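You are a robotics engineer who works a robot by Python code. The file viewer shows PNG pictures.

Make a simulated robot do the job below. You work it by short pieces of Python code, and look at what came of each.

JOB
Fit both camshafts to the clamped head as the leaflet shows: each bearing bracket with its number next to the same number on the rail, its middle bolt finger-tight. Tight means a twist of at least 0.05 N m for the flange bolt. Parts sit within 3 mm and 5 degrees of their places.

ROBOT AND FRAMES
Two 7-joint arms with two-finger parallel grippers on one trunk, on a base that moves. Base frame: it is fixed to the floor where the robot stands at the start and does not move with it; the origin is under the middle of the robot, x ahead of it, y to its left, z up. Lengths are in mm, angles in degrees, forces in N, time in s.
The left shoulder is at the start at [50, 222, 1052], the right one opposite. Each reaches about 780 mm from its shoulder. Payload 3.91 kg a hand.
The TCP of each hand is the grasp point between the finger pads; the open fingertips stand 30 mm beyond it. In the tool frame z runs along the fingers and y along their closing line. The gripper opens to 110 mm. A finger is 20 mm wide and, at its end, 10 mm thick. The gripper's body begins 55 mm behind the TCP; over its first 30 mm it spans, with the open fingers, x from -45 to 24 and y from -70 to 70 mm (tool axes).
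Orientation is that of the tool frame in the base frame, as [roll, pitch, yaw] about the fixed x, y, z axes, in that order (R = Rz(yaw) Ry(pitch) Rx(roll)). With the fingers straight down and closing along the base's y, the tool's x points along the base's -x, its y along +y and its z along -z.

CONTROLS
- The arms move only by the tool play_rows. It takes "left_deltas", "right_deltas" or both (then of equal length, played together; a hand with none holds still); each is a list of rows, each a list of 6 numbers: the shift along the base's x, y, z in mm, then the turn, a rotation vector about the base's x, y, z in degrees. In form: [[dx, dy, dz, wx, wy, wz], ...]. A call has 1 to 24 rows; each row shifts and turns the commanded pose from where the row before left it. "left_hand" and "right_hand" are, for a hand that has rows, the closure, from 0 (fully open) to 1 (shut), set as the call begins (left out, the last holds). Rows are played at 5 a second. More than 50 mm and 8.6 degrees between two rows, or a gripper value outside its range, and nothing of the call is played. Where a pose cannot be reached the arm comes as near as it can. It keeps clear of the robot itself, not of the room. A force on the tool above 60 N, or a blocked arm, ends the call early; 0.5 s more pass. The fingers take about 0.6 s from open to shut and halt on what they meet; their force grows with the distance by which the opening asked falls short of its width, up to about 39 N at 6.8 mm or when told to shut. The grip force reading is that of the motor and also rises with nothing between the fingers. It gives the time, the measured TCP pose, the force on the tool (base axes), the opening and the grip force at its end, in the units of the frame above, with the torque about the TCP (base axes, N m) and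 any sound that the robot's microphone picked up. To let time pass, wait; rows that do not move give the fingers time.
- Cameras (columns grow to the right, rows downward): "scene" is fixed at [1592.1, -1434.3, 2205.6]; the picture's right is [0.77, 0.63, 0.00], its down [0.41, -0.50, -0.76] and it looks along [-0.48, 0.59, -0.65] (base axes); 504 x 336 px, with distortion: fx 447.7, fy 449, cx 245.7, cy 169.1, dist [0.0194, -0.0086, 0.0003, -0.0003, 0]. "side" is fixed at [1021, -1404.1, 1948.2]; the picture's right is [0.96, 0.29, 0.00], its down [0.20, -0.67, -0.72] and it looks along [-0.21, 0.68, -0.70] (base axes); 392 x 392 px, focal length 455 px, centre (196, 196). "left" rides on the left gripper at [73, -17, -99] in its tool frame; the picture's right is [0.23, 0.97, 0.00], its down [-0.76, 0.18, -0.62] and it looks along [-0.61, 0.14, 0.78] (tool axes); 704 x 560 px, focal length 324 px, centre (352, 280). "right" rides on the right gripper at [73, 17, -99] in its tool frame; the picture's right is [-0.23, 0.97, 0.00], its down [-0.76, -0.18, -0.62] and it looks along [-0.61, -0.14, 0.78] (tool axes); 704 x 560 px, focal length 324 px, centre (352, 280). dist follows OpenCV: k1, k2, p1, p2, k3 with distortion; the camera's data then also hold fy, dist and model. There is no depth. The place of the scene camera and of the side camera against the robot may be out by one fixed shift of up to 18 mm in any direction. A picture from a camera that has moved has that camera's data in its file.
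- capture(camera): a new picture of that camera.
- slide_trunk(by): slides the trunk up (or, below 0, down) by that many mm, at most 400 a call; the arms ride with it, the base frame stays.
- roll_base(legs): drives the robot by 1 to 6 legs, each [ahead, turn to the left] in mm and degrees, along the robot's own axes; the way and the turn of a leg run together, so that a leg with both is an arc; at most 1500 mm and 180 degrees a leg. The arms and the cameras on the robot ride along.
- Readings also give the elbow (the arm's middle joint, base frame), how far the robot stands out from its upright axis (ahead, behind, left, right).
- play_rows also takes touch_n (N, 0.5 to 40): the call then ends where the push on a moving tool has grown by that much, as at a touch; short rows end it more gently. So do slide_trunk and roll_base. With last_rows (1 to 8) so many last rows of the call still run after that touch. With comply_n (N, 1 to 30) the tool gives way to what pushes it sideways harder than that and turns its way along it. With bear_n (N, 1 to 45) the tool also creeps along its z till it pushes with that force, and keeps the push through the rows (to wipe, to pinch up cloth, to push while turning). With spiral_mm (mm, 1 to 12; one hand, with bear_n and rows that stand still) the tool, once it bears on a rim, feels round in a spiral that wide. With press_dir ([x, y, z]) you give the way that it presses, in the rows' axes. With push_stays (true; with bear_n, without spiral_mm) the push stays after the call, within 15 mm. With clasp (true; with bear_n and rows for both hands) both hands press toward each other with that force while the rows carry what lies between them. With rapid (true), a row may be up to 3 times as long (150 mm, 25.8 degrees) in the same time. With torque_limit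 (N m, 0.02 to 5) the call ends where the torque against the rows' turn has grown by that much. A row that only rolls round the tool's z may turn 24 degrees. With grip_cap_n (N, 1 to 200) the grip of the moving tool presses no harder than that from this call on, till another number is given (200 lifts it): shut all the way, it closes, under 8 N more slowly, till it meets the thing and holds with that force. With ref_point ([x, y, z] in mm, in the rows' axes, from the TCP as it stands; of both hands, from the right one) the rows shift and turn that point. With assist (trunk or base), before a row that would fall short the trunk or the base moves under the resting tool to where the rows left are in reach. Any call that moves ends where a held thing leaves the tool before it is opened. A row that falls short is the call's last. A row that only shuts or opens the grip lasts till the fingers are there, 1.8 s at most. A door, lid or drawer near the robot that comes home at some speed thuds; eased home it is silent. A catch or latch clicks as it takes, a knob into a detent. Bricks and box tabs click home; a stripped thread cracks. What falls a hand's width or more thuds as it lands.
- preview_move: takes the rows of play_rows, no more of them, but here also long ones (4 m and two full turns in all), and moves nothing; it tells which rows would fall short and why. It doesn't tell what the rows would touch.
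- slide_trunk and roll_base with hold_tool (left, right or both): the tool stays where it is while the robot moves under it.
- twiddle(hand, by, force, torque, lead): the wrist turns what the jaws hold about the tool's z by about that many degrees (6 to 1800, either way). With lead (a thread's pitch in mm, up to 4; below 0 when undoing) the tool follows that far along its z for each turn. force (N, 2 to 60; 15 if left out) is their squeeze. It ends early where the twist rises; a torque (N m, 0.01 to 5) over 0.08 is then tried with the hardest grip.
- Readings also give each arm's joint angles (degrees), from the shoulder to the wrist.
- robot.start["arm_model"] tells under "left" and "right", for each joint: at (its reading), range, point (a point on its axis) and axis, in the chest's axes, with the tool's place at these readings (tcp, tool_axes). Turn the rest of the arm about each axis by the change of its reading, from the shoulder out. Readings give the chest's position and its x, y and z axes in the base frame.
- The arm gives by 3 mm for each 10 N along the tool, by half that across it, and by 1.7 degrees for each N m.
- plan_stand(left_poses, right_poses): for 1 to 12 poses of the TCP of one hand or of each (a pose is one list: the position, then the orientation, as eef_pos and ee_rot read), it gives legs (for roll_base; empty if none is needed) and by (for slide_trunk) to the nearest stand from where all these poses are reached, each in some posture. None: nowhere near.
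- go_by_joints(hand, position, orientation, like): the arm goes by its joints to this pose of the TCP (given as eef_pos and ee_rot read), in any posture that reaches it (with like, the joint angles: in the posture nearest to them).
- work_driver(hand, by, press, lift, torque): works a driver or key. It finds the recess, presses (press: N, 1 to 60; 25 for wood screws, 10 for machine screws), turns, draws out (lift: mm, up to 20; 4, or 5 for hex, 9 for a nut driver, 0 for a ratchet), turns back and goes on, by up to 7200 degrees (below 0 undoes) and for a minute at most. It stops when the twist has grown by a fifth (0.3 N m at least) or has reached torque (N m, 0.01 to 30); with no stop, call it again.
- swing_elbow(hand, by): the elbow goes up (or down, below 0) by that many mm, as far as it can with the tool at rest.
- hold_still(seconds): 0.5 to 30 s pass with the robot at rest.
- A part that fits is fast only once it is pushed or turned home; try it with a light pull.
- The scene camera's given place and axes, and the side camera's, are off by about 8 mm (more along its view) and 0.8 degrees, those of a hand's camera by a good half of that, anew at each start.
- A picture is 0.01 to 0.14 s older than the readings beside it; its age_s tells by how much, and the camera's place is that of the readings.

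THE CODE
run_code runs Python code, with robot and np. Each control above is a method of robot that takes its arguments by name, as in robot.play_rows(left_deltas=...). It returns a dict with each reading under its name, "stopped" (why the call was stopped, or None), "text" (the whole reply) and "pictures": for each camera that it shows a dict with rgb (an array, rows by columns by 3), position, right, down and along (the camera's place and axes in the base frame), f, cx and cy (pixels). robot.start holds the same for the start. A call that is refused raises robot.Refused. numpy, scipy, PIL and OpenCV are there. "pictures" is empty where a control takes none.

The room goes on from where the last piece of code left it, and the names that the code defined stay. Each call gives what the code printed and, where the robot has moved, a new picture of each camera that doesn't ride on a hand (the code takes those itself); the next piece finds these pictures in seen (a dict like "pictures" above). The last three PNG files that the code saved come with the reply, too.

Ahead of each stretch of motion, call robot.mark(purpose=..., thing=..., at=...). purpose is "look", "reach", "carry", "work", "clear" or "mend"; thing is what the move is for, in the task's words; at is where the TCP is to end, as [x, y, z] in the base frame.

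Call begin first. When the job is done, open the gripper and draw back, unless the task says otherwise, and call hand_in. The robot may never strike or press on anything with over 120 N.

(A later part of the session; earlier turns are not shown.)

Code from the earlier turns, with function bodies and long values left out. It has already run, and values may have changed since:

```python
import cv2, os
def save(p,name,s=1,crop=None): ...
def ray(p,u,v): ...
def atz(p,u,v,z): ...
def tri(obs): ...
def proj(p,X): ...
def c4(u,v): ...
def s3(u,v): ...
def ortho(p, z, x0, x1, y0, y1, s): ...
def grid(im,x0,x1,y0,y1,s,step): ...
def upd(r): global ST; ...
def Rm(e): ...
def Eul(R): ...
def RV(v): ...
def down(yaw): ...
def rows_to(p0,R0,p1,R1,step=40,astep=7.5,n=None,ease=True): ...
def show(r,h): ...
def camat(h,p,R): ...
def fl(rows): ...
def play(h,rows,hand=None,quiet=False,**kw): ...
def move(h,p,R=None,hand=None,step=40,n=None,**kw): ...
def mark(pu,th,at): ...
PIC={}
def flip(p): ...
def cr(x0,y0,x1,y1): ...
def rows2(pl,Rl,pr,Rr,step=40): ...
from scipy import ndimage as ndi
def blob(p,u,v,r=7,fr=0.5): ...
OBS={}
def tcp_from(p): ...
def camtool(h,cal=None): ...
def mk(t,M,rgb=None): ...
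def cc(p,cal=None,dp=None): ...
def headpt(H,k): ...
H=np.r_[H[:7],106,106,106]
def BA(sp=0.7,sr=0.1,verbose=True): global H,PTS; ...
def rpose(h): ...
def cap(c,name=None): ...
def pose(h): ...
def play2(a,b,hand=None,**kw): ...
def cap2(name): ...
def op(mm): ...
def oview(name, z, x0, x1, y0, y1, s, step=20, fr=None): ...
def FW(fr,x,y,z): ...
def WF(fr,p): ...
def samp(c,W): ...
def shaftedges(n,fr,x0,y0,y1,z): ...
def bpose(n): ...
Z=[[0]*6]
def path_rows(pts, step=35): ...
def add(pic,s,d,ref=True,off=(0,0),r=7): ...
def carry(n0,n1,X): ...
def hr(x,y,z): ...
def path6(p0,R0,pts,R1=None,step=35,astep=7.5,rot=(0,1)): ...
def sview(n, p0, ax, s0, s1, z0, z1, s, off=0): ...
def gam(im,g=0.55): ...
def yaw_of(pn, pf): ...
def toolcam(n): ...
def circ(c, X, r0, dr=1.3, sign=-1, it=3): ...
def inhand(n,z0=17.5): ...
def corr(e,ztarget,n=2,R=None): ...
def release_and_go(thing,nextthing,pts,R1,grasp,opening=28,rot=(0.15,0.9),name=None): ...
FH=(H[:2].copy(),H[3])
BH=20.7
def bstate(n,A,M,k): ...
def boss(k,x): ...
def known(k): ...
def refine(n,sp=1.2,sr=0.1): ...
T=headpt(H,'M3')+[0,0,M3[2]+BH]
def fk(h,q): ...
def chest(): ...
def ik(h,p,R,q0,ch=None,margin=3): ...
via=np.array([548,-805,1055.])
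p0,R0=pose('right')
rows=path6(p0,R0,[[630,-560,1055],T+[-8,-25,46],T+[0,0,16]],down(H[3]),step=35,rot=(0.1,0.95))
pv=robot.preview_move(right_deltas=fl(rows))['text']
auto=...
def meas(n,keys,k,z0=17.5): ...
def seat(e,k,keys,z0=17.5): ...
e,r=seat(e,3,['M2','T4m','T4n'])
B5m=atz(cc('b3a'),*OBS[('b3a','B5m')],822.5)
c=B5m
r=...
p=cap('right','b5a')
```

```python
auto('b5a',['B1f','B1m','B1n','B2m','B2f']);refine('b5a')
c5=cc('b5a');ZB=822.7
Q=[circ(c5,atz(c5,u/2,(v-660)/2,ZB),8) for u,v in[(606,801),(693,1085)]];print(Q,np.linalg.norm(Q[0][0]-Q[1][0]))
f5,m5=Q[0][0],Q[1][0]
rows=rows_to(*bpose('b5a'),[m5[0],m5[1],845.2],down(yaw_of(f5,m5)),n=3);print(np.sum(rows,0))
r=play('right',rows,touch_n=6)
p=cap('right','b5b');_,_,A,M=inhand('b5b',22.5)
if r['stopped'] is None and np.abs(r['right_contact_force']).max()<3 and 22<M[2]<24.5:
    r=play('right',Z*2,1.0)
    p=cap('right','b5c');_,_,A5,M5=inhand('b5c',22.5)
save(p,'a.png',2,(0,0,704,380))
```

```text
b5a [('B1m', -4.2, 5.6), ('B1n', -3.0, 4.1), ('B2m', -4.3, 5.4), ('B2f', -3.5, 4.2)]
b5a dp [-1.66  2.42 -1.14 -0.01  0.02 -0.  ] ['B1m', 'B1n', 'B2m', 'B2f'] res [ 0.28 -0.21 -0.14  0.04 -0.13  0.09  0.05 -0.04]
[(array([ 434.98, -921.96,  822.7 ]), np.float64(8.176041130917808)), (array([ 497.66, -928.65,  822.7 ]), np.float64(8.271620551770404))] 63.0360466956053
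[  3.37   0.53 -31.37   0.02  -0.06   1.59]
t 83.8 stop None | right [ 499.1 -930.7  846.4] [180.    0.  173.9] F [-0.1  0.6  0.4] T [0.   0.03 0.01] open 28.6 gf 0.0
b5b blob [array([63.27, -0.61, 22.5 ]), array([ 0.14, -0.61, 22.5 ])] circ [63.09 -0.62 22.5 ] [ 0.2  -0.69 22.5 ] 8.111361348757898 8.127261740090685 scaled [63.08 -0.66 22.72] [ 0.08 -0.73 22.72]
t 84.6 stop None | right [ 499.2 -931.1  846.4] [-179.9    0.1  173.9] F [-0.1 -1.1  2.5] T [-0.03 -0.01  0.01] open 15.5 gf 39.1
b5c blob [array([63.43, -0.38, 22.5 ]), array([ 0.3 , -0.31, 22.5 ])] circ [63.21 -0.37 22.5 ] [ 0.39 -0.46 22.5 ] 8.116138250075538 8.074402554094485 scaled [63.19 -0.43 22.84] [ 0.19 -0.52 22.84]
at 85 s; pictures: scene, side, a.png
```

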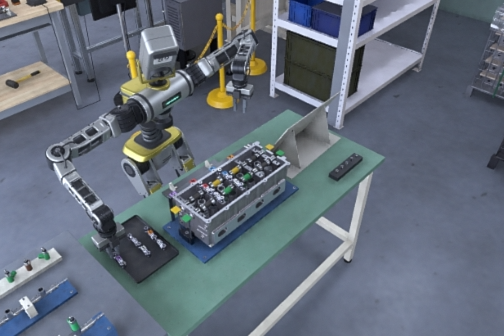

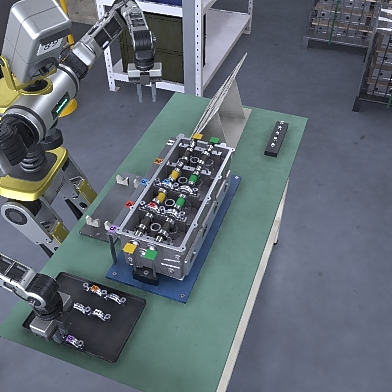

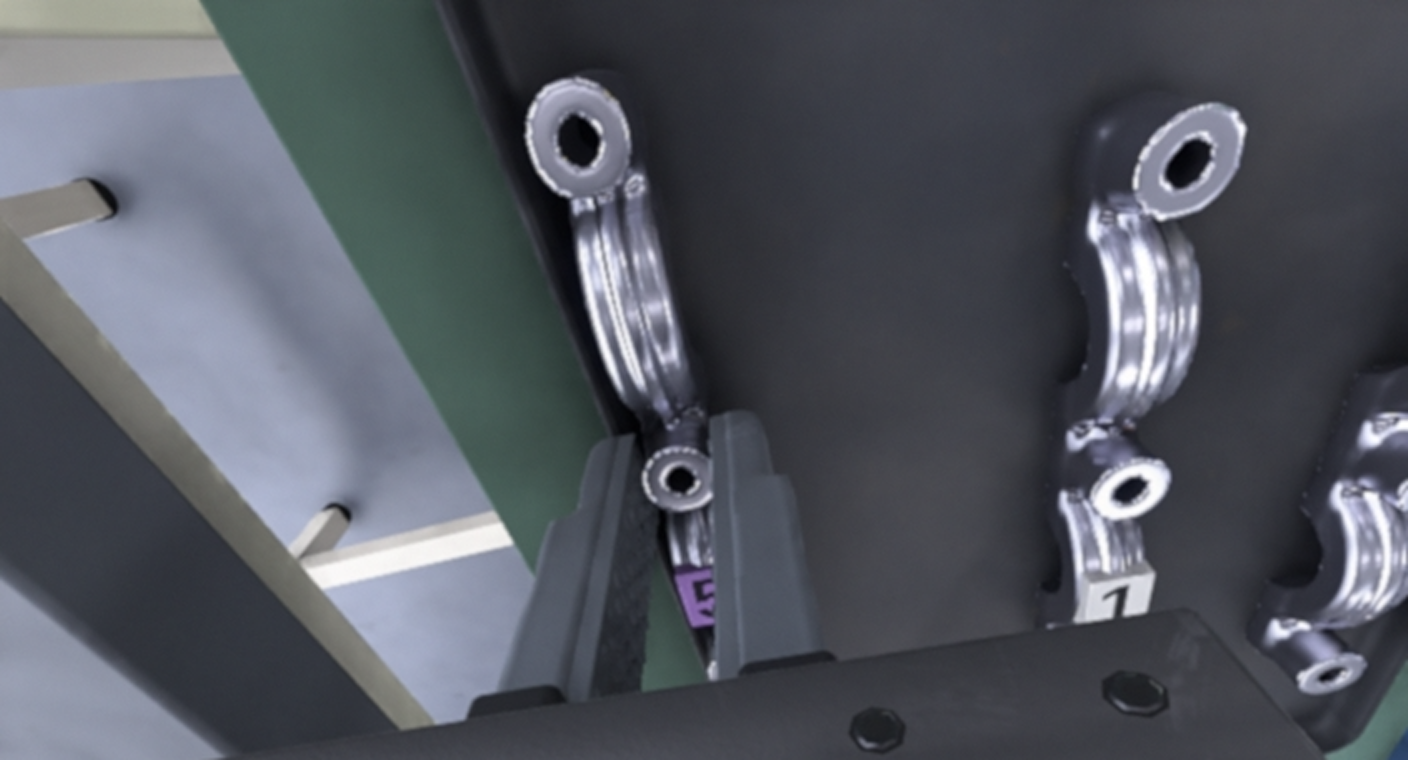

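```python
def squash(rows,k=2): return [list(np.sum(rows[i:i+k],0)) for i in range(0,len(rows),k)]
def prev(rows,h='right'):
    k=int(np.ceil(len(rows)/24));pv=robot.preview_move(**{h+'_deltas':fl(squash(rows,k))})['text'];print(pv,len(rows));return 'every row' in pv
def playlong(h,rows,hand=None,**kw):
    while rows:
        r=play(h,rows[:24],hand,**kw);rows=rows[24:];hand=None
        if r['stopped']: break
    return r
T=headpt(H,'M5')+[0,0,M5[2]+BH]
mark('carry','bearing bracket 5',T)
p0,R0=pose('right');dy=(H[3]+180)-(Eul(R0)[2]-180)
p1=p0+[0,2,25]
rows=[[0,2,25,0,0,0]]+path6(p1,R0,[[505,-890,970],[540,-820,1045],[625,-700,1058],T+[-3,-5,40]],[0,0,dy],step=35,astep=8.4)
rows+=[[2.5,5,-14,0,0,0],[0.5,1,-8,0,0,0]]
if prev(rows):
    r=playlong('right',rows+Z);print(r['right_joint angles'])
    e=meas('b5d',['T4m','T4f','T4n','RN5','RF5'],5,22.5)
    save(PIC['b5d'],'a.png',2,(0,0,704,380))
```

```text
every row is in reach 26
t 89.9 stop None | right [ 651.9 -658.2 1045. ] [-179.7    0.    -3.9] F [ 0.3 -0.4 -0.6] T [-0.01  0.01 -0.01] open 15.5 gf 39.3
t 90.7 stop None | right [ 652.3 -655.2 1021.9] [-179.8    0.1   -3.9] F [-0.4 -0.3 -0.9] T [0.03 0.   0.01] open 15.5 gf 38.9
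[105.4, 56.3, -100.5, 93.9, 98.8, -91.7, -135.1]
b5d blob [array([63.15, -0.92, 22.5 ]), array([ 0.13, -0.27, 22.5 ])] circ [63.24 -0.2  22.5 ] [-0.05 -0.6  22.5 ] 7.988076201817647 7.85158836890495 scaled [63.28 -0.1  21.93] [ 0.28 -0.5  21.93]
b5d [('T4m', 2.5, 2.9), ('T4f', 4.9, 6.2)]
b5d dp [ 2.34 -0.7   0.71  0.01 -0.01 -0.02] ['T4m', 'T4f'] res [ 0.07  0.15 -0.05 -0.16]
bottom holes rel. saddle [64.9   1.33 18.02] [ 1.9   1.75 18.07] [-61.1    2.17  18.11] tilt [ -0.04   0.32 -57.3 ]
at 91 s; pictures: scene, side, a.png
```

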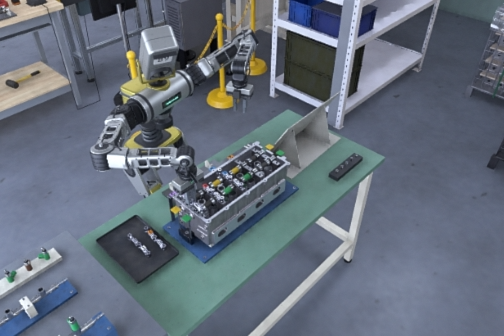

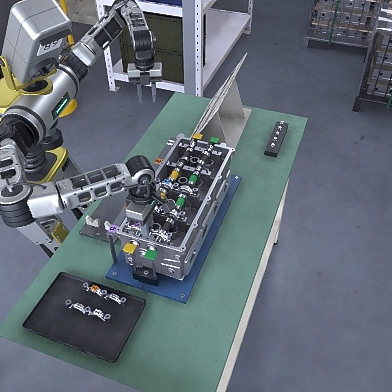

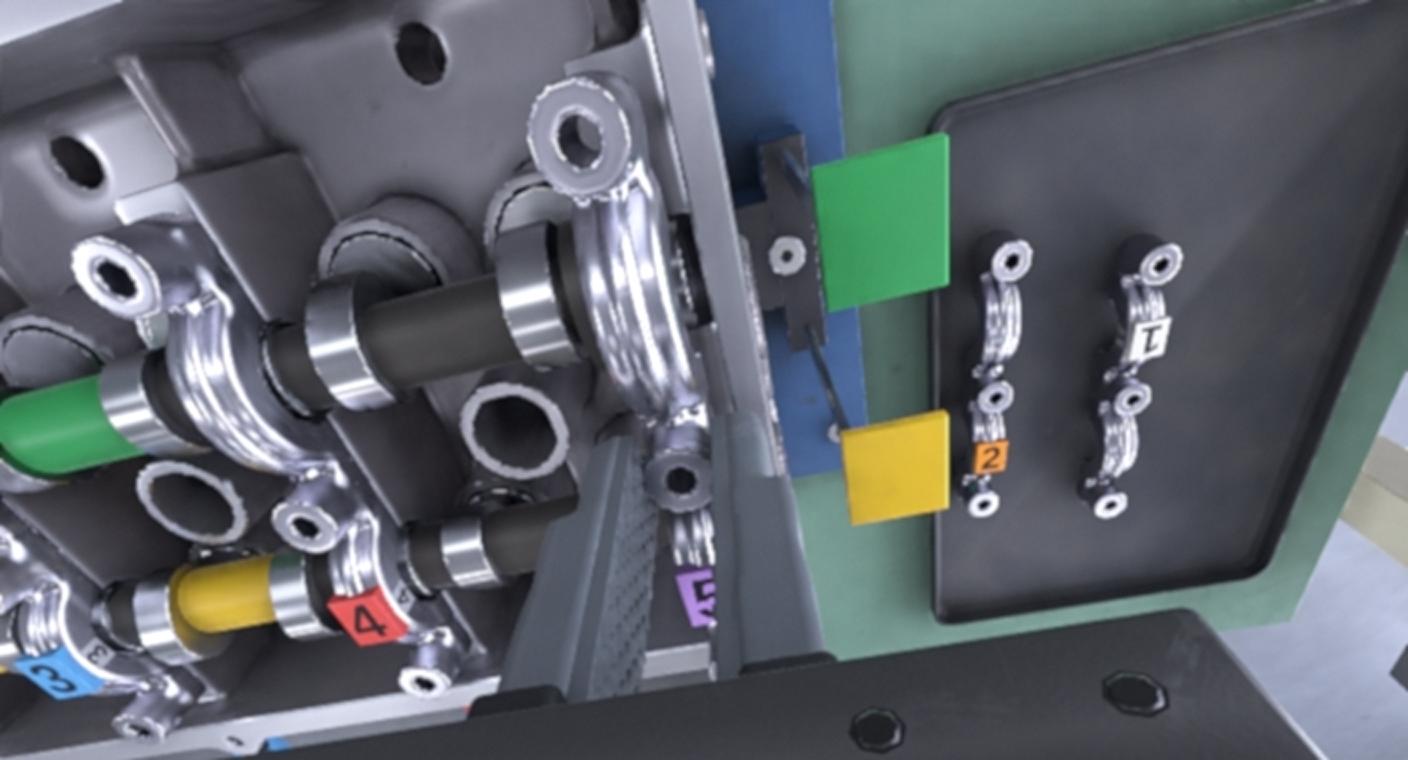

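```python
auto('b5d',['T4m','T4f','B2f','B2m','B1n','B1m','D4']);refine('b5d')
A5b=A5+[0,0.15,0];e=bstate('b5d',A5b,M5,5)
save(np.hstack([oview('b5d',H[2],0,85,-240,-170,10,10,FH),oview('y4_right',H[2],0,85,-240,-170,10,10,FH)]),'a.png')
c5=cc('b5d')
for z in(972,):
    print([atz(c5,u/2,v/2,z) for u,v in[(843,432),(949,411),(949,510),(851,524)]])
print(tri([(c5,851/2,524/2),(cc('y6_right'),573/2,(718-660)/2)]),tri([(c5,843/2,432/2),(cc('y6_right'),447/2,(757-660)/2)]))
```

```text
b5d [('T4m', -0.1, -0.2), ('T4f', 0.0, 0.2), ('B2f', 1.3, -0.5), ('B2m', 0.8, -0.9), ('B1n', 0.5, -1.1), ('B1m', 0.6, -1.1), ('D4', -0.0, -2.9)]
b5d dp [ 2.16  0.03  0.28 -0.03  0.15 -0.03] ['T4m', 'T4f', 'B2f', 'B2m', 'B1n', 'B1m', 'D4'] res [ 0.43  0.04 -0.45 -0.88 -0.5  -0.48 -0.16  0.11  0.43  0.06  0.16  0.24  0.13  1.4 ]
bottom holes rel. saddle [64.48  2.17 16.53] [ 1.48  2.44 16.74] [-61.52   2.71  16.95] tilt [ -0.19   0.27 -57.3 ]
[array([ 641.11, -689.24,  972.  ]), array([ 639.18, -714.72,  972.  ]), array([ 609.5 , -712.76,  972.  ]), array([ 612.63, -686.7 ,  972.  ])]
(array([ 603.38, -686.34,  959.83]), array([1.02, 1.02])) (array([ 634.25, -688.62,  959.84]), array([1.49, 1.49]))
at 91 s; pictures: a.png
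```

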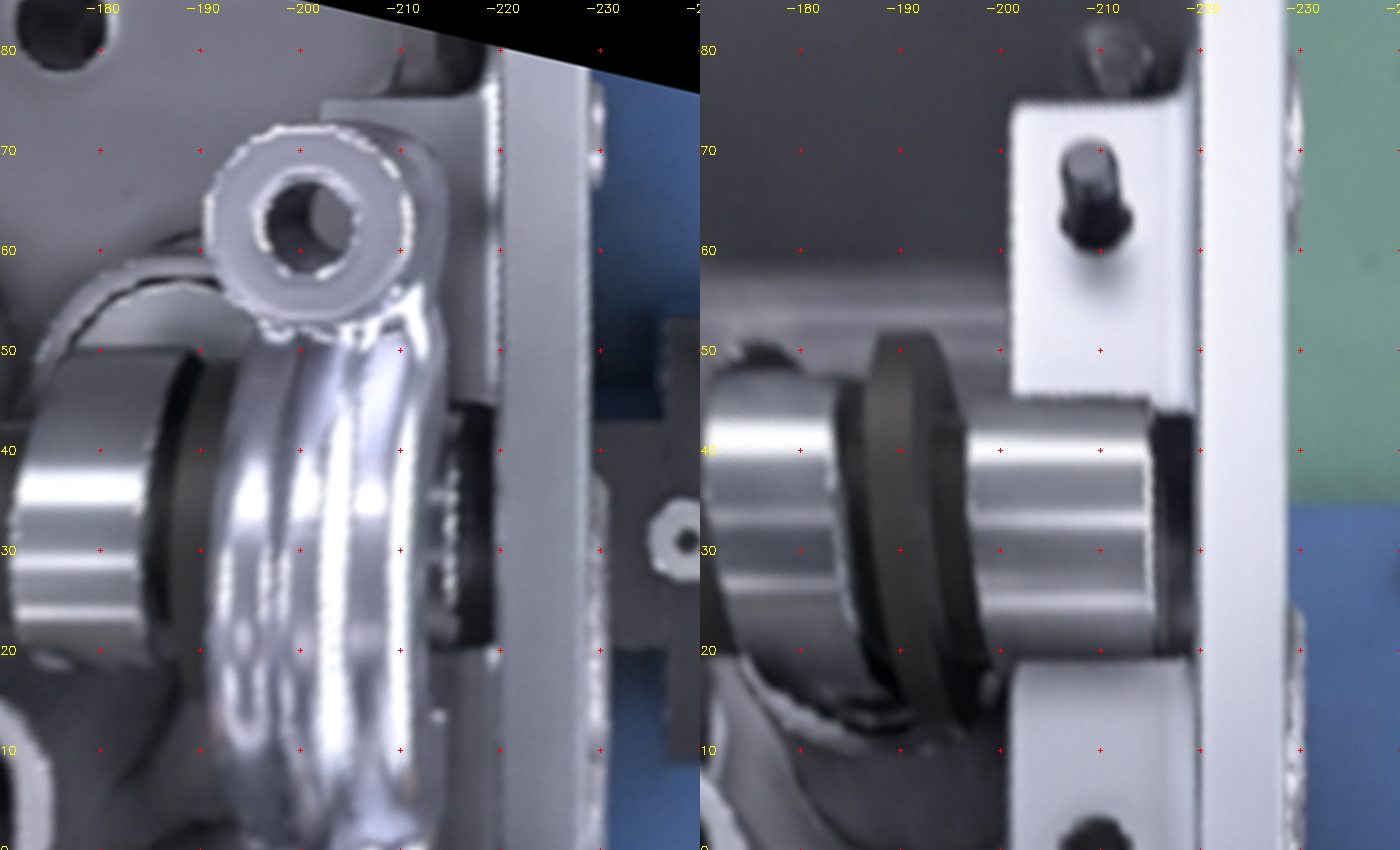

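```python
FIX=None
def meas(n,keys,k,z0=17.5):
    p=cap('right',n);_,_,A,M=inhand(n,z0);auto(n,keys,9);refine(n)
    if FIX is not None and np.linalg.norm((A-FIX[0])[:2])<0.6: A,M=FIX
    return bstate(n,A,M,k)
FIX=(A5b,M5)
e,r=seat(e,5,['T4m','T4f','B2f','B2m','B1n','B1m'],22.5)
```

```text
t 91.8 stop None | right [ 651.9 -655.1 1014.7] [-179.8    0.    -3.3] F [-0.4 -0.3  0.4] T [0.01 0.01 0.01] open 15.5 gf 39.3
b5e blob [array([63.31, -0.21, 22.5 ]), array([ 0.13, -0.29, 22.5 ])] circ [63.14 -0.23 22.5 ] [-0.06 -0.75 22.5 ] 8.007390389745277 7.773991410678699 scaled [63.17 -0.16 22.11] [ 0.17 -0.68 22.11]
b5e [('T4m', 2.0, 3.2), ('T4f', 4.5, 5.9), ('B2f', 0.9, 2.3), ('B2m', 0.7, 1.4), ('B1n', 0.1, 1.9), ('B1m', 0.2, 1.4)]
b5e dp [ 1.93 -0.03 -0.21  0.05  0.02 -0.08] ['T4m', 'T4f', 'B2f', 'B2m', 'B1n', 'B1m'] res [ 0.67  0.14 -0.25 -0.27 -0.53 -0.26 -0.31  0.2   0.18  0.12  0.18  0.19]
bottom holes rel. saddle [63.43  1.14  9.66] [0.43 0.9  9.78] [-62.57   0.65   9.9 ] tilt [ -0.11   0.31 -57.3 ]
t 93.7 stop None | right [ 652.6 -655.6 1005.4] [-179.8   -0.1   -3.6] F [1.4 0.3 5.5] T [-0.03  0.03  0.12] open 15.5 gf 38.8
[-0.38, -0.2, 5.63]
b5f blob [array([63.33, -0.2 , 22.5 ]), array([ 0.16, -0.31, 22.5 ])] circ [63.22 -0.22 22.5 ] [ 0.22 -0.04 22.5 ] 7.9844720711752295 8.07319973440364 scaled [63.22 -0.22 22.51] [ 0.22 -0.04 22.51]
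b5f [('T4m', 4.6, 2.6), ('T4f', 8.9, 5.6), ('B2f', 1.4, 2.5), ('B2m', 1.2, 1.4), ('B1n', 0.1, 2.0), ('B1m', 0.4, 1.2)]
b5f dp [ 2.22  0.66  0.51  0.03  0.   -0.06] ['T4m', 'T4f', 'B2f', 'B2m', 'B1n', 'B1m'] res [ 0.66 -0.   -0.3  -0.12 -0.63 -0.28 -0.35  0.18  0.35  0.07  0.14  0.29]
bottom holes rel. saddle [64.21 -0.09 -0.62] [ 1.21 -0.05 -0.53] [-61.79  -0.02  -0.44] tilt [ -0.09   0.2  -57.3 ]
at 94 s; pictures: scene, side, a.png
```

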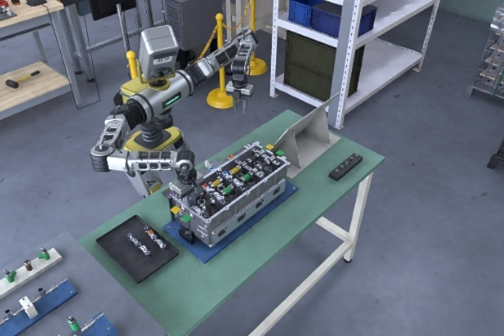

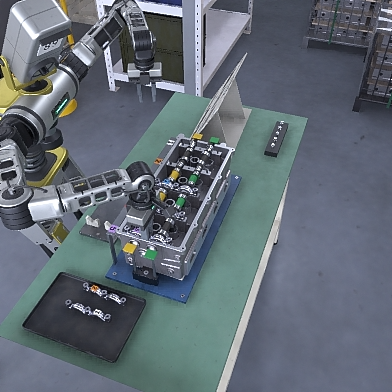

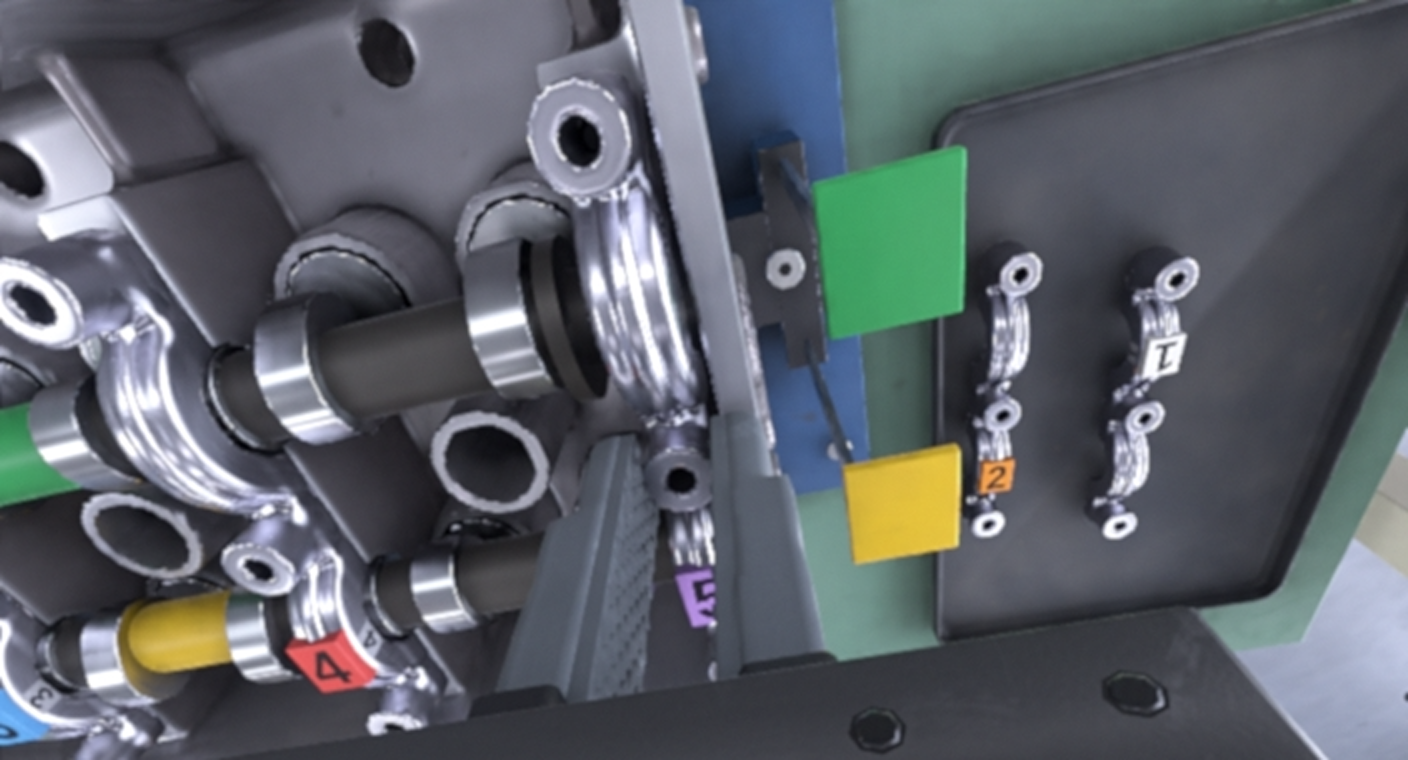

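```python
c=PTS['B2m'];yw=yaw_of(PTS['B2f'],PTS['B2m']);print(yw)
r=release_and_go('bearing bracket 5','bearing bracket 2',[[615,-740,1048],[565,-780,1000],[c[0],c[1]-2,930],[c[0]+2,c[1],880]],down(yw),[c[0],c[1],841],name='b5h')
p=cap('right','b2a');save(np.vstack([PIC['b5h']['rgb'][:330],gam(p['rgb'][:330],.75)]),'a.png',2)
```

```text
172.81330549688684
every row is in reach 10
t 95.3 stop None | right [ 651.1 -655.1 1026.1] [-179.8   -0.1   -3.6] F [-0.4 -0.3  0.1] T [-0.01 -0.02 -0.03] open 28.3 gf 0.0
t 97.8 stop None | right [ 556.7 -774.5  877.4] [179.6  -0.1  -7.2] F [0.9 0.  0.4] T [ 0.    0.   -0.04] open 28.3 gf 0.1
[89.4, 82.6, -107.0, 107.8, 84.0, -73.3, -142.7]
at 98 s; pictures: scene, side, a.png
```

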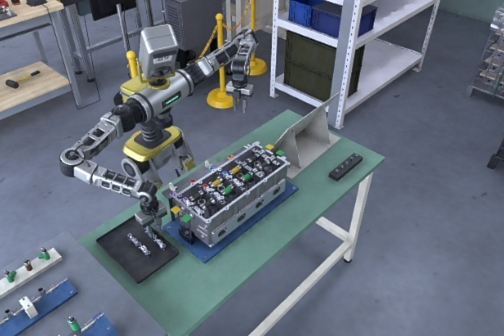

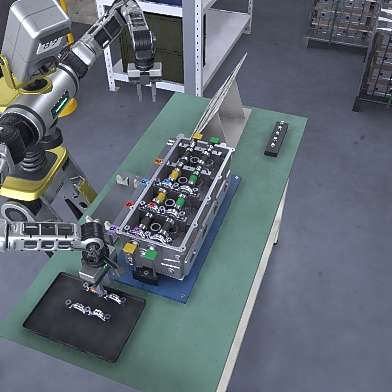

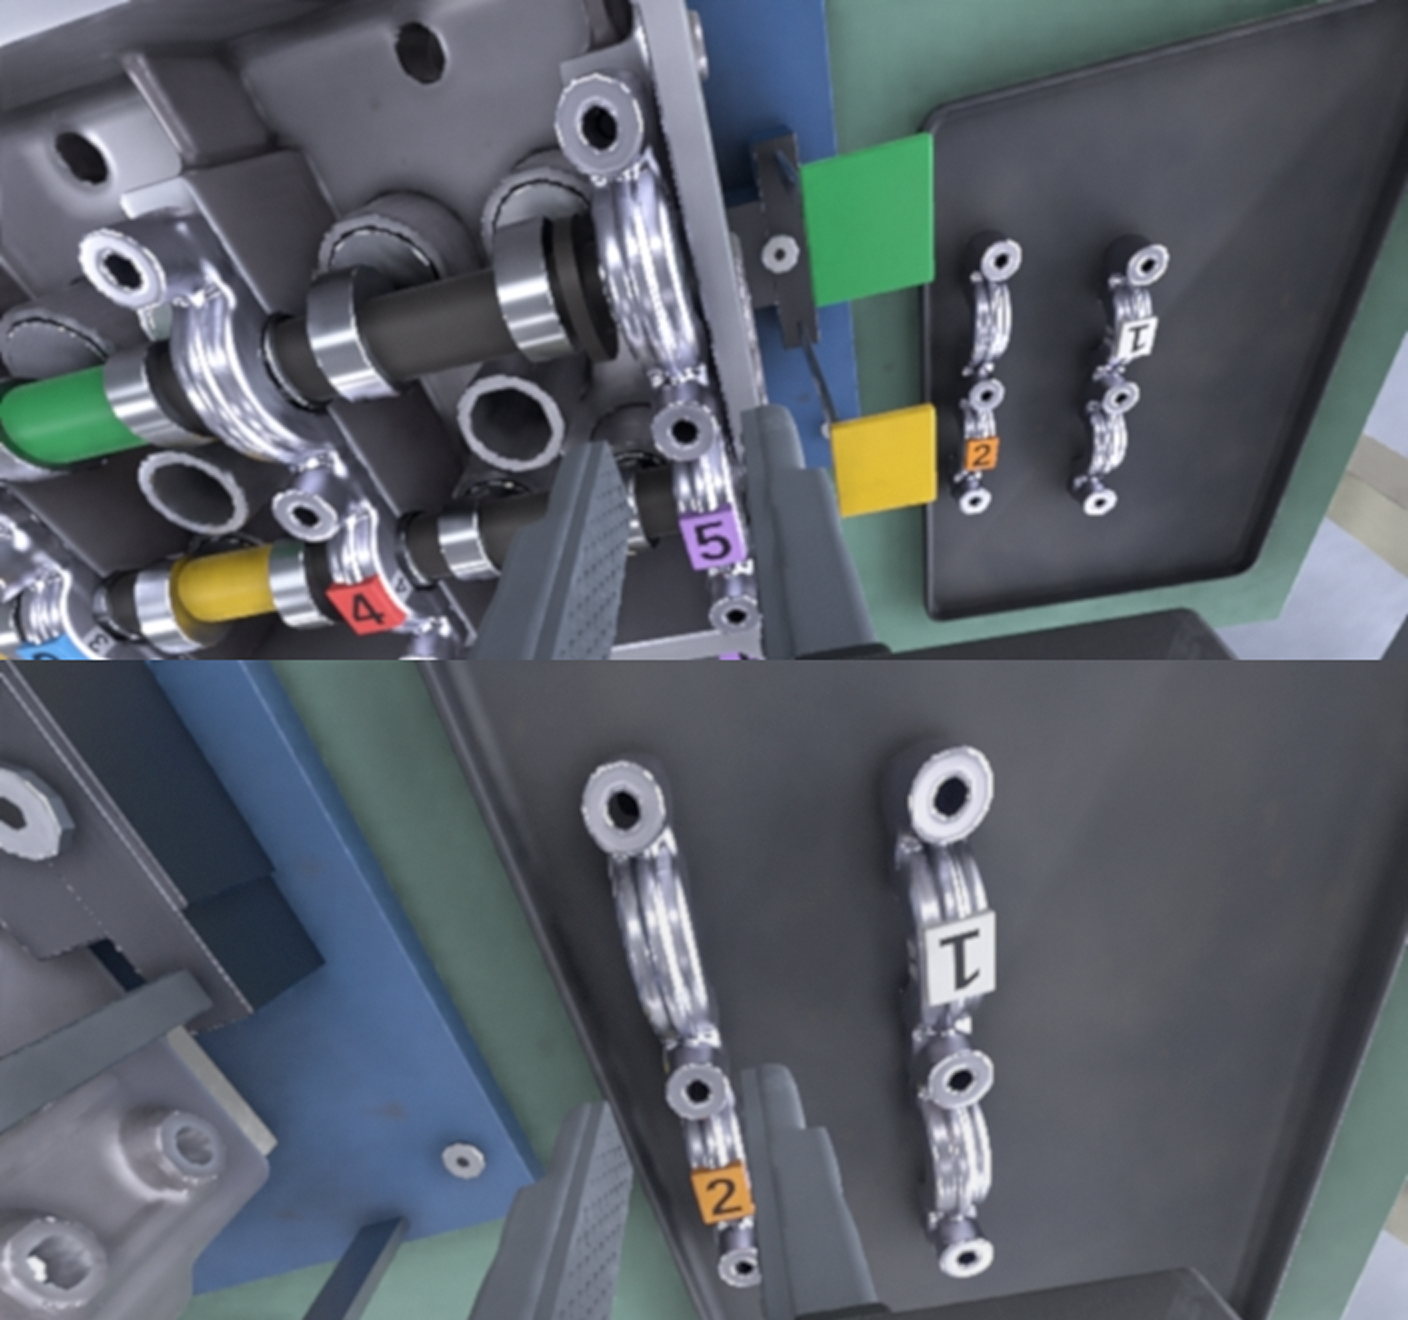

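```python
add('b2a',2,dict(B2f=(623,808),B2m=(698,1091),B1n=(951,795),B1m=(961,1079),B1f=(966,1257)),r=13,off=(0,-330));refine('b2a')
c2=cc('b2a');Q=[circ(c2,atz(c2,*OBS[('b2a',k)],ZB),8) for k in('B2f','B2m')];print(Q,np.linalg.norm(Q[0][0]-Q[1][0]))
f2,m2=Q[0][0],Q[1][0]
rows=rows_to(*bpose('b2a'),[m2[0],m2[1],845.2],down(yaw_of(f2,m2)),n=3);print(np.sum(rows,0))
r=play('right',rows,touch_n=6)
p=cap('right','b2b');_,_,A,M=inhand('b2b',22.5);save(p,'a.png',2,(0,0,704,380))
if r['stopped'] is None and np.abs(r['right_contact_force']).max()<3 and 21<M[2]<24.5 and abs(M[1])<2:
    r=play('right',Z*2,1.0)
    p=cap('right','b2c');_,_,A2,M2=inhand('b2c',22.5);FIX=(A2,M2)
    T=headpt(H,'M2')+[0,0,M2[2]+BH]
    p0,R0=pose('right')
    rows=path6(p0,R0,[p0+[0,-2,45],[551,-782,985],[560,-760,1035],[580,-700,1062],[660,-390,1062],T+[-3,-12,40],T+[-1,0,17]],down(H[3]+180),step=35,rot=(0.2,0.95))
    if r['right_opening']>14 and prev(rows):
        mark('carry','bearing bracket 2',T)
        r=playlong('right',rows+Z);print(r['right_joint angles'])
        e=meas('b2d',['T3m','T3f','M1'],2,22.5)
        save(PIC['b2d'],'a.png',2,(0,0,704,380))
```

```text
b2a dp [ 2.12  0.9   1.01 -0.03  0.07 -0.07] ['B2f', 'B2m', 'B1n', 'B1m', 'B1f'] res [-0.01 -0.53  0.04 -0.47 -0.22  0.51 -0.14 -0.06  0.42  0.75]
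[(array([ 615.41, -781.78,  822.7 ]), np.float64(8.11528566079892)), (array([ 552.48, -773.85,  822.7 ]), np.float64(8.243759134215491))] 63.43336211098126
[ -5.65  -1.74 -31.98   0.36   0.03  -0.03]
t 99.6 stop None | right [ 551.  -775.1  845.6] [-179.7   -0.1   -7.2] F [-0.8  0.   0.2] T [-0.05  0.03  0.  ] open 28.3 gf 0.1
b2b blob [array([64.3 ,  0.13, 22.5 ]), array([ 1.14,  0.05, 22.5 ])] circ [64.28  0.05 22.5 ] [ 1.25 -0.02 22.5 ] 7.992044890769437 8.15514994589379 scaled [64.28  0.06 22.45] [ 1.28 -0.01 22.45]
t 100.3 stop None | right [ 550.9 -775.   845.5] [-179.6   -0.1   -7.2] F [-0.5  0.1  0.2] T [ 0.    0.01 -0.02] open 15.5 gf 38.5
b2c blob [array([64.41, -0.04, 22.5 ]), array([ 1.22, -0.15, 22.5 ])] circ [64.3  -0.12 22.5 ] [ 1.18 -0.47 22.5 ] 8.019292187471514 7.990617690340468 scaled [64.31 -0.08 22.28] [ 1.31 -0.43 22.28]
every row is in reach 20
t 105.0 stop None | right [ 672.6 -339.8 1022.9] [179.7   0.1  -3.7] F [ 0.7 -0.3 -0.9] T [-0.04  0.   -0.01] open 15.5 gf 38.9
[98.6, 4.5, -91.9, 63.4, 98.3, -93.0, -113.3]
b2d blob [array([64.5, -0.2, 22.5]), array([ 1.19, -0.28, 22.5 ])] circ [64.33 -0.1  22.5 ] [ 1.21 -0.8  22.5 ] 7.967767913528625 7.891351453077154 scaled [64.34 -0.06 22.27] [ 1.34 -0.76 22.27]
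b2d [('T3m', -2.1, 3.9), ('M1', -0.0, 0.5)]
b2d dp [ 1.01 -0.7   0.15  0.07  0.    0.21] ['T3m', 'M1'] res [-0.02 -0.33  0.05  0.4 ]
bottom holes rel. saddle [63.95 -3.33 17.67] [ 0.95 -3.46 17.95] [-62.04  -3.59  18.22] tilt [ -0.25  -0.17 -57.3 ]
at 105 s; pictures: scene, side, a.png
```

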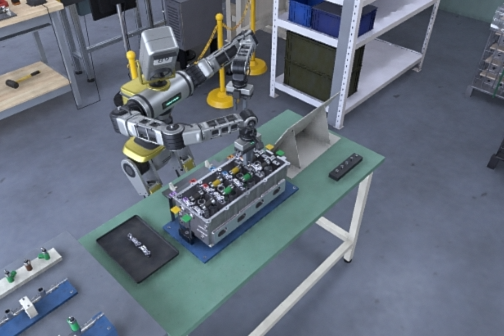

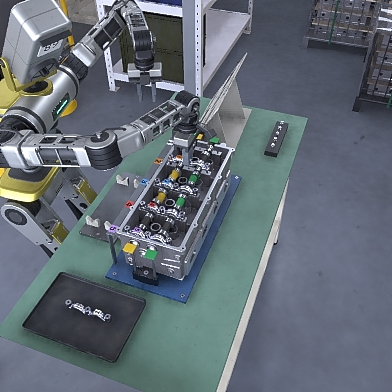

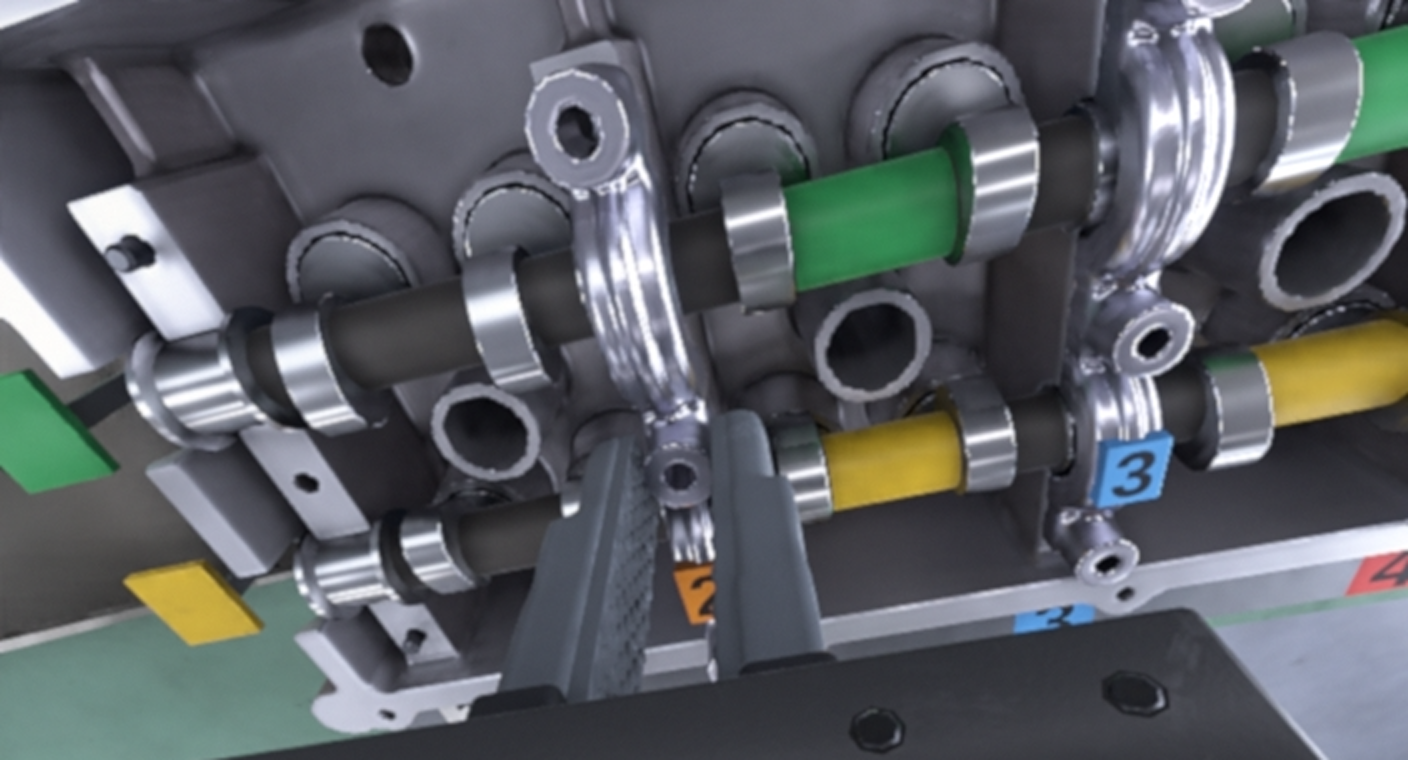

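```python
FIX=(A2,np.array([M2[0],-0.3,M2[2]]))
auto('b2d',['T3m','T3n','RN3','M1']);refine('b2d');e=bstate('b2d',*FIX,2)
e,r=seat(e,2,['T3m','T3n','RN3','M1'],22.5)
```

```text
b2d [('T3m', -0.0, 0.3), ('T3n', 0.1, -0.5), ('RN3', 0.4, -2.3), ('M1', -0.0, -0.4)]
b2d dp [ 0.96 -0.59  0.29  0.03  0.06  0.14] ['T3m', 'M1', 'T3n', 'RN3'] res [ 0.02 -1.03  0.19  0.38  0.02 -0.21 -0.24  1.61]
bottom holes rel. saddle [63.85 -3.35 17.74] [ 0.85 -3.53 18.08] [-62.14  -3.7   18.41] tilt [ -0.31  -0.22 -57.3 ]
t 105.8 stop None | right [ 672.  -336.8 1011.2] [179.6   0.1  -3.7] F [ 0.8  0.3 -1.6] T [-0.01  0.02  0.01] open 15.5 gf 38.8
b2e blob [array([64.45, -0.13, 22.5 ]), array([ 1.25, -0.29, 22.5 ])] circ [64.31 -0.12 22.5 ] [ 1.24 -0.67 22.5 ] 7.962090432495139 7.9506217400749275 scaled [64.32 -0.09 22.36] [ 1.32 -0.65 22.36]
b2e [('T3m', -2.4, 6.8), ('T3n', -2.4, 3.8), ('M1', 0.4, 1.8)]
b2e dp [ 1.77 -0.71 -0.18  0.06  0.02  0.28] ['T3m', 'T3n', 'M1'] res [-0.08 -0.56  0.03  0.2   0.1   0.37]
bottom holes rel. saddle [62.82  0.65  7.5 ] [-0.18  0.4   7.76] [-63.18   0.15   8.03] tilt [ -0.24  -0.23 -57.3 ]
t 107.5 stop None | right [ 672.  -337.  1004.7] [179.8  -0.1  -4.1] F [ 0.1 -1.3  5.3] T [ 0.   -0.11  0.02] open 15.5 gf 38.9
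[-0.18, -1.31, 5.29]
b2f blob [array([64.48, -0.12, 22.5 ]), array([ 1.26, -0.28, 22.5 ])] circ [64.31 -0.12 22.5 ] [ 1.3  -0.39 22.5 ] 7.972197268827599 7.982857812079496 scaled [64.32 -0.12 22.47] [ 1.32 -0.38 22.47]
b2f [('T3m', -1.3, 4.4), ('RN3', -7.9, -4.3), ('M1', 2.0, -0.0)]
b2f dp [ 1.57  0.25  1.01 -0.06  0.43  0.3 ] ['T3m', 'RN3', 'M1'] res [-1.06 -0.83  4.98  4.53  0.1   0.03]
bottom holes rel. saddle [62.6   0.86  0.62] [-0.4   0.96  0.92] [-63.4    1.06   1.23] tilt [ -0.28  -0.28 -57.3 ]
at 108 s; pictures: scene, side, a.png
```

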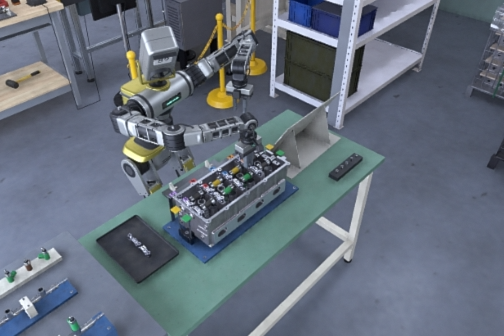

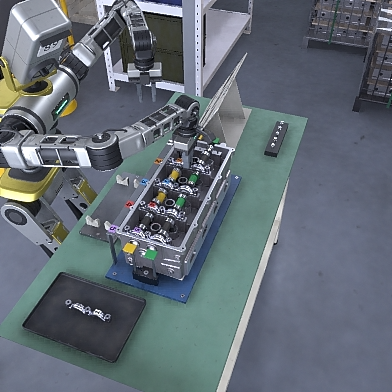

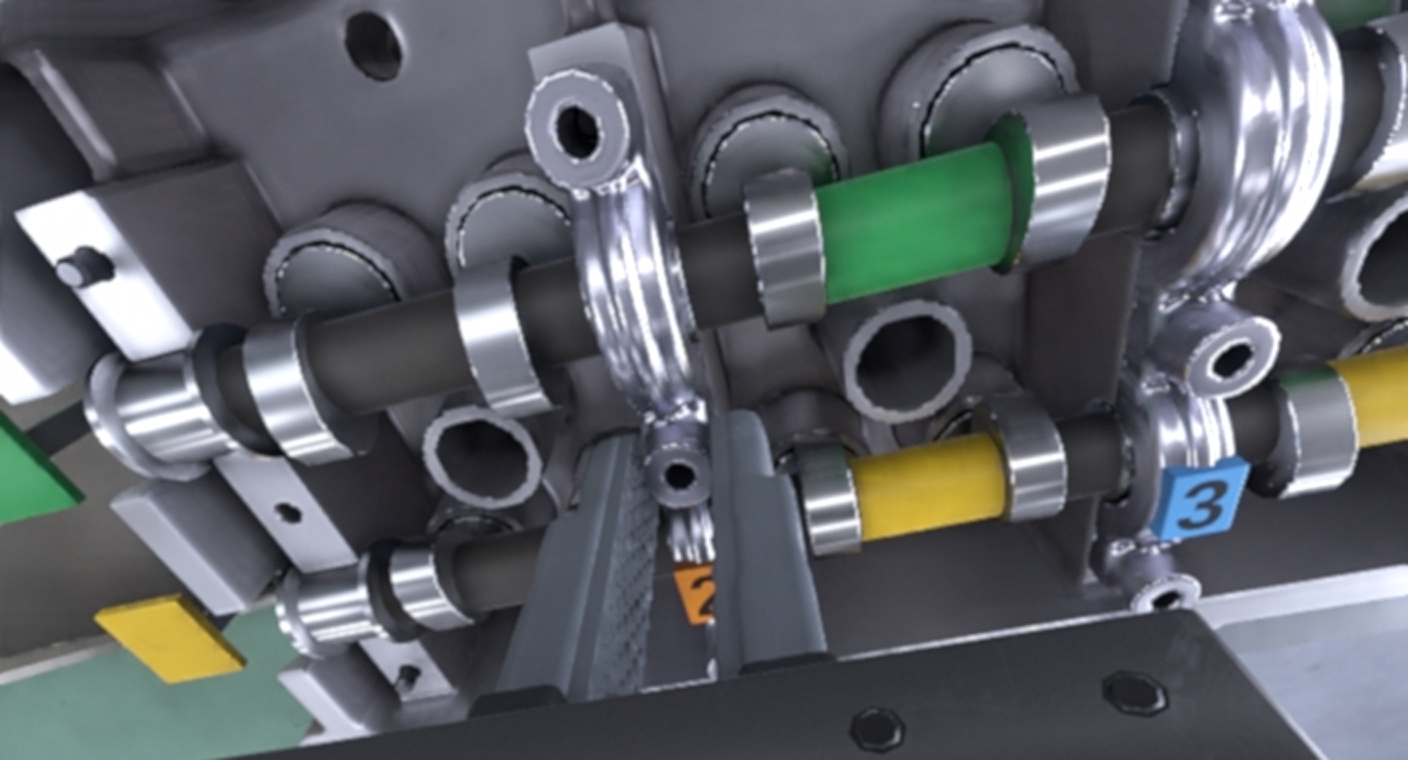

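```python
OBS.pop(('b2f','RN3'));OBS.pop(('b2d','RN3'));refine('b2f');e=bstate('b2f',*FIX,2)
c=PTS['B1m'];yw=yaw_of(PTS['B1n'],PTS['B1f']);print(yw)
r=release_and_go('bearing bracket 2','bearing bracket 1',[[590,-725,1050],[548,-815,1000],[c[0]+1,c[1]+3,930],[c[0],c[1],881]],down(yw),[c[0],c[1],845],name='b2h')
p=cap('right','b1a');save(np.vstack([PIC['b2h']['rgb'][:330],gam(p['rgb'][:330],.75)]),'a.png',2)
auto('b1a',['B1n','B1m','B1f'],12);refine('b1a')
c2=cc('b1a');Q=[circ(c2,atz(c2,*OBS[('b1a',k)],ZB),8) for k in('B1n','B1m')];dd=np.linalg.norm(Q[0][0]-Q[1][0]);print(Q,dd)
f2,m2=Q[0][0],Q[1][0]
rows=rows_to(*bpose('b1a'),[m2[0],m2[1],845.6],down(yaw_of(f2,m2)),n=3);print(np.sum(rows,0))
if abs(dd-63)<1:
    r=play('right',rows,touch_n=6)
    p=cap('right','b1b');_,_,A,M=inhand('b1b',22.5)
    if r['stopped'] is None and np.abs(r['right_contact_force']).max()<3 and 21.9<M[2]<24.5 and abs(M[1])<2:
        r=play('right',Z*2,1.0)
        p=cap('right','b1c');_,_,A1,M1=inhand('b1c',22.5);FIX=(A1,M1)
        T=headpt(H,'M1')+[0,0,M1[2]+BH]
        p0,R0=pose('right');dy=H[3]-(Eul(R0)[2]+180);print(dy)
        rows=[[0,0,25,0,0,0]]+path6(p0+[0,0,25],R0,[[533,-835,980],[545,-800,1045],[580,-700,1062],[665,-300,1062],T+[-3,-8,40]],[0,0,dy],step=45,astep=8.4)+[[2.5,7,-14,0,0,0],[0.5,2,-7,0,0,0]]
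        prev(rows)
    save(p,'b.png',2,(0,0,704,380))
```

```text
b2f dp [1.31 0.03 0.54 0.1  0.   0.26] ['T3m', 'M1'] res [-0.03 -0.33  0.01  0.44]
bottom holes rel. saddle [62.67  0.71  0.6 ] [-0.33  0.86  0.46] [-63.33   1.01   0.31] tilt [  0.13  -0.09 -57.3 ]
175.22336450775705
every row is in reach 20
t 109.2 stop None | right [ 671.  -336.2 1026.4] [179.9  -0.1  -4.1] F [ 0.5  0.4 -0.2] T [ 0.05 -0.01 -0.05] open 28.7 gf 0.1
t 113.6 stop None | right [ 532.7 -837.9  877.4] [-179.9    0.5   -4.9] F [0.5 0.5 1.2] T [ 0.   -0.02  0.  ] open 28.7 gf 0.0
[85.4, 91.5, -101.5, 104.2, 86.3, -74.8, -158.1]
b1a [('B1n', 2.8, 3.5), ('B1m', 1.9, 1.9), ('B1f', 0.9, -0.1)]
b1a dp [1.45 0.4  1.   0.01 0.02 0.02] ['B1n', 'B1m', 'B1f'] res [-0.01  0.06 -0.24 -0.51  0.26  0.48]
[(array([ 594.91, -843.14,  822.7 ]), np.float64(8.139043907608666)), (array([ 531.66, -837.77,  822.7 ]), np.float64(8.153702484046711))] 63.470273429392854
[ -1.62  -1.13 -31.64  -0.06  -0.39  -0.03]
t 115.3 stop None | right [ 530.2 -839.   845.9] [179.9   0.   -4.8] F [-0.6  0.2  0.2] T [-0.04  0.05 -0.03] open 28.7 gf 0.1
b1b blob [array([63.54,  0.58, 22.5 ]), array([ 0.68,  0.48, 22.5 ])] circ [63.53  0.52 22.5 ] [ 0.58  0.5  22.5 ] 8.026045568391861 8.017836567129448 scaled [63.53  0.51 22.59] [ 0.53  0.48 22.59]
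t 116.1 stop None | right [ 530.  -839.   846.1] [-180.    -0.1   -4.8] F [0.  0.6 0. ] T [ 0.01 -0.01  0.  ] open 15.7 gf 38.5
b1c blob [array([63.7 ,  0.01, 22.5 ]), array([ 0.87, -0.14, 22.5 ])] circ [63.67 -0.04 22.5 ] [ 0.84 -0.18 22.5 ] 7.99144434270999 8.037098399180561 scaled [63.65 -0.1  22.82] [ 0.65 -0.23 22.82]
-179.06861506806408
right hand would fall short: row 13 (row 13: joint 2 at its end (1 is at the shoulder); short by 24.0 mm and 0.0 degrees; no clear posture reaches the last pose from here; it does with the base 100.0 mm ahead and 0.0 to the left; it does with the tool turned by [10.0, -11.0, 0.0] degrees about the base axes; with assist the robot looks for a place from which the rows are in reach) 26
at 116 s; pictures: scene, side, a.png, b.png
```

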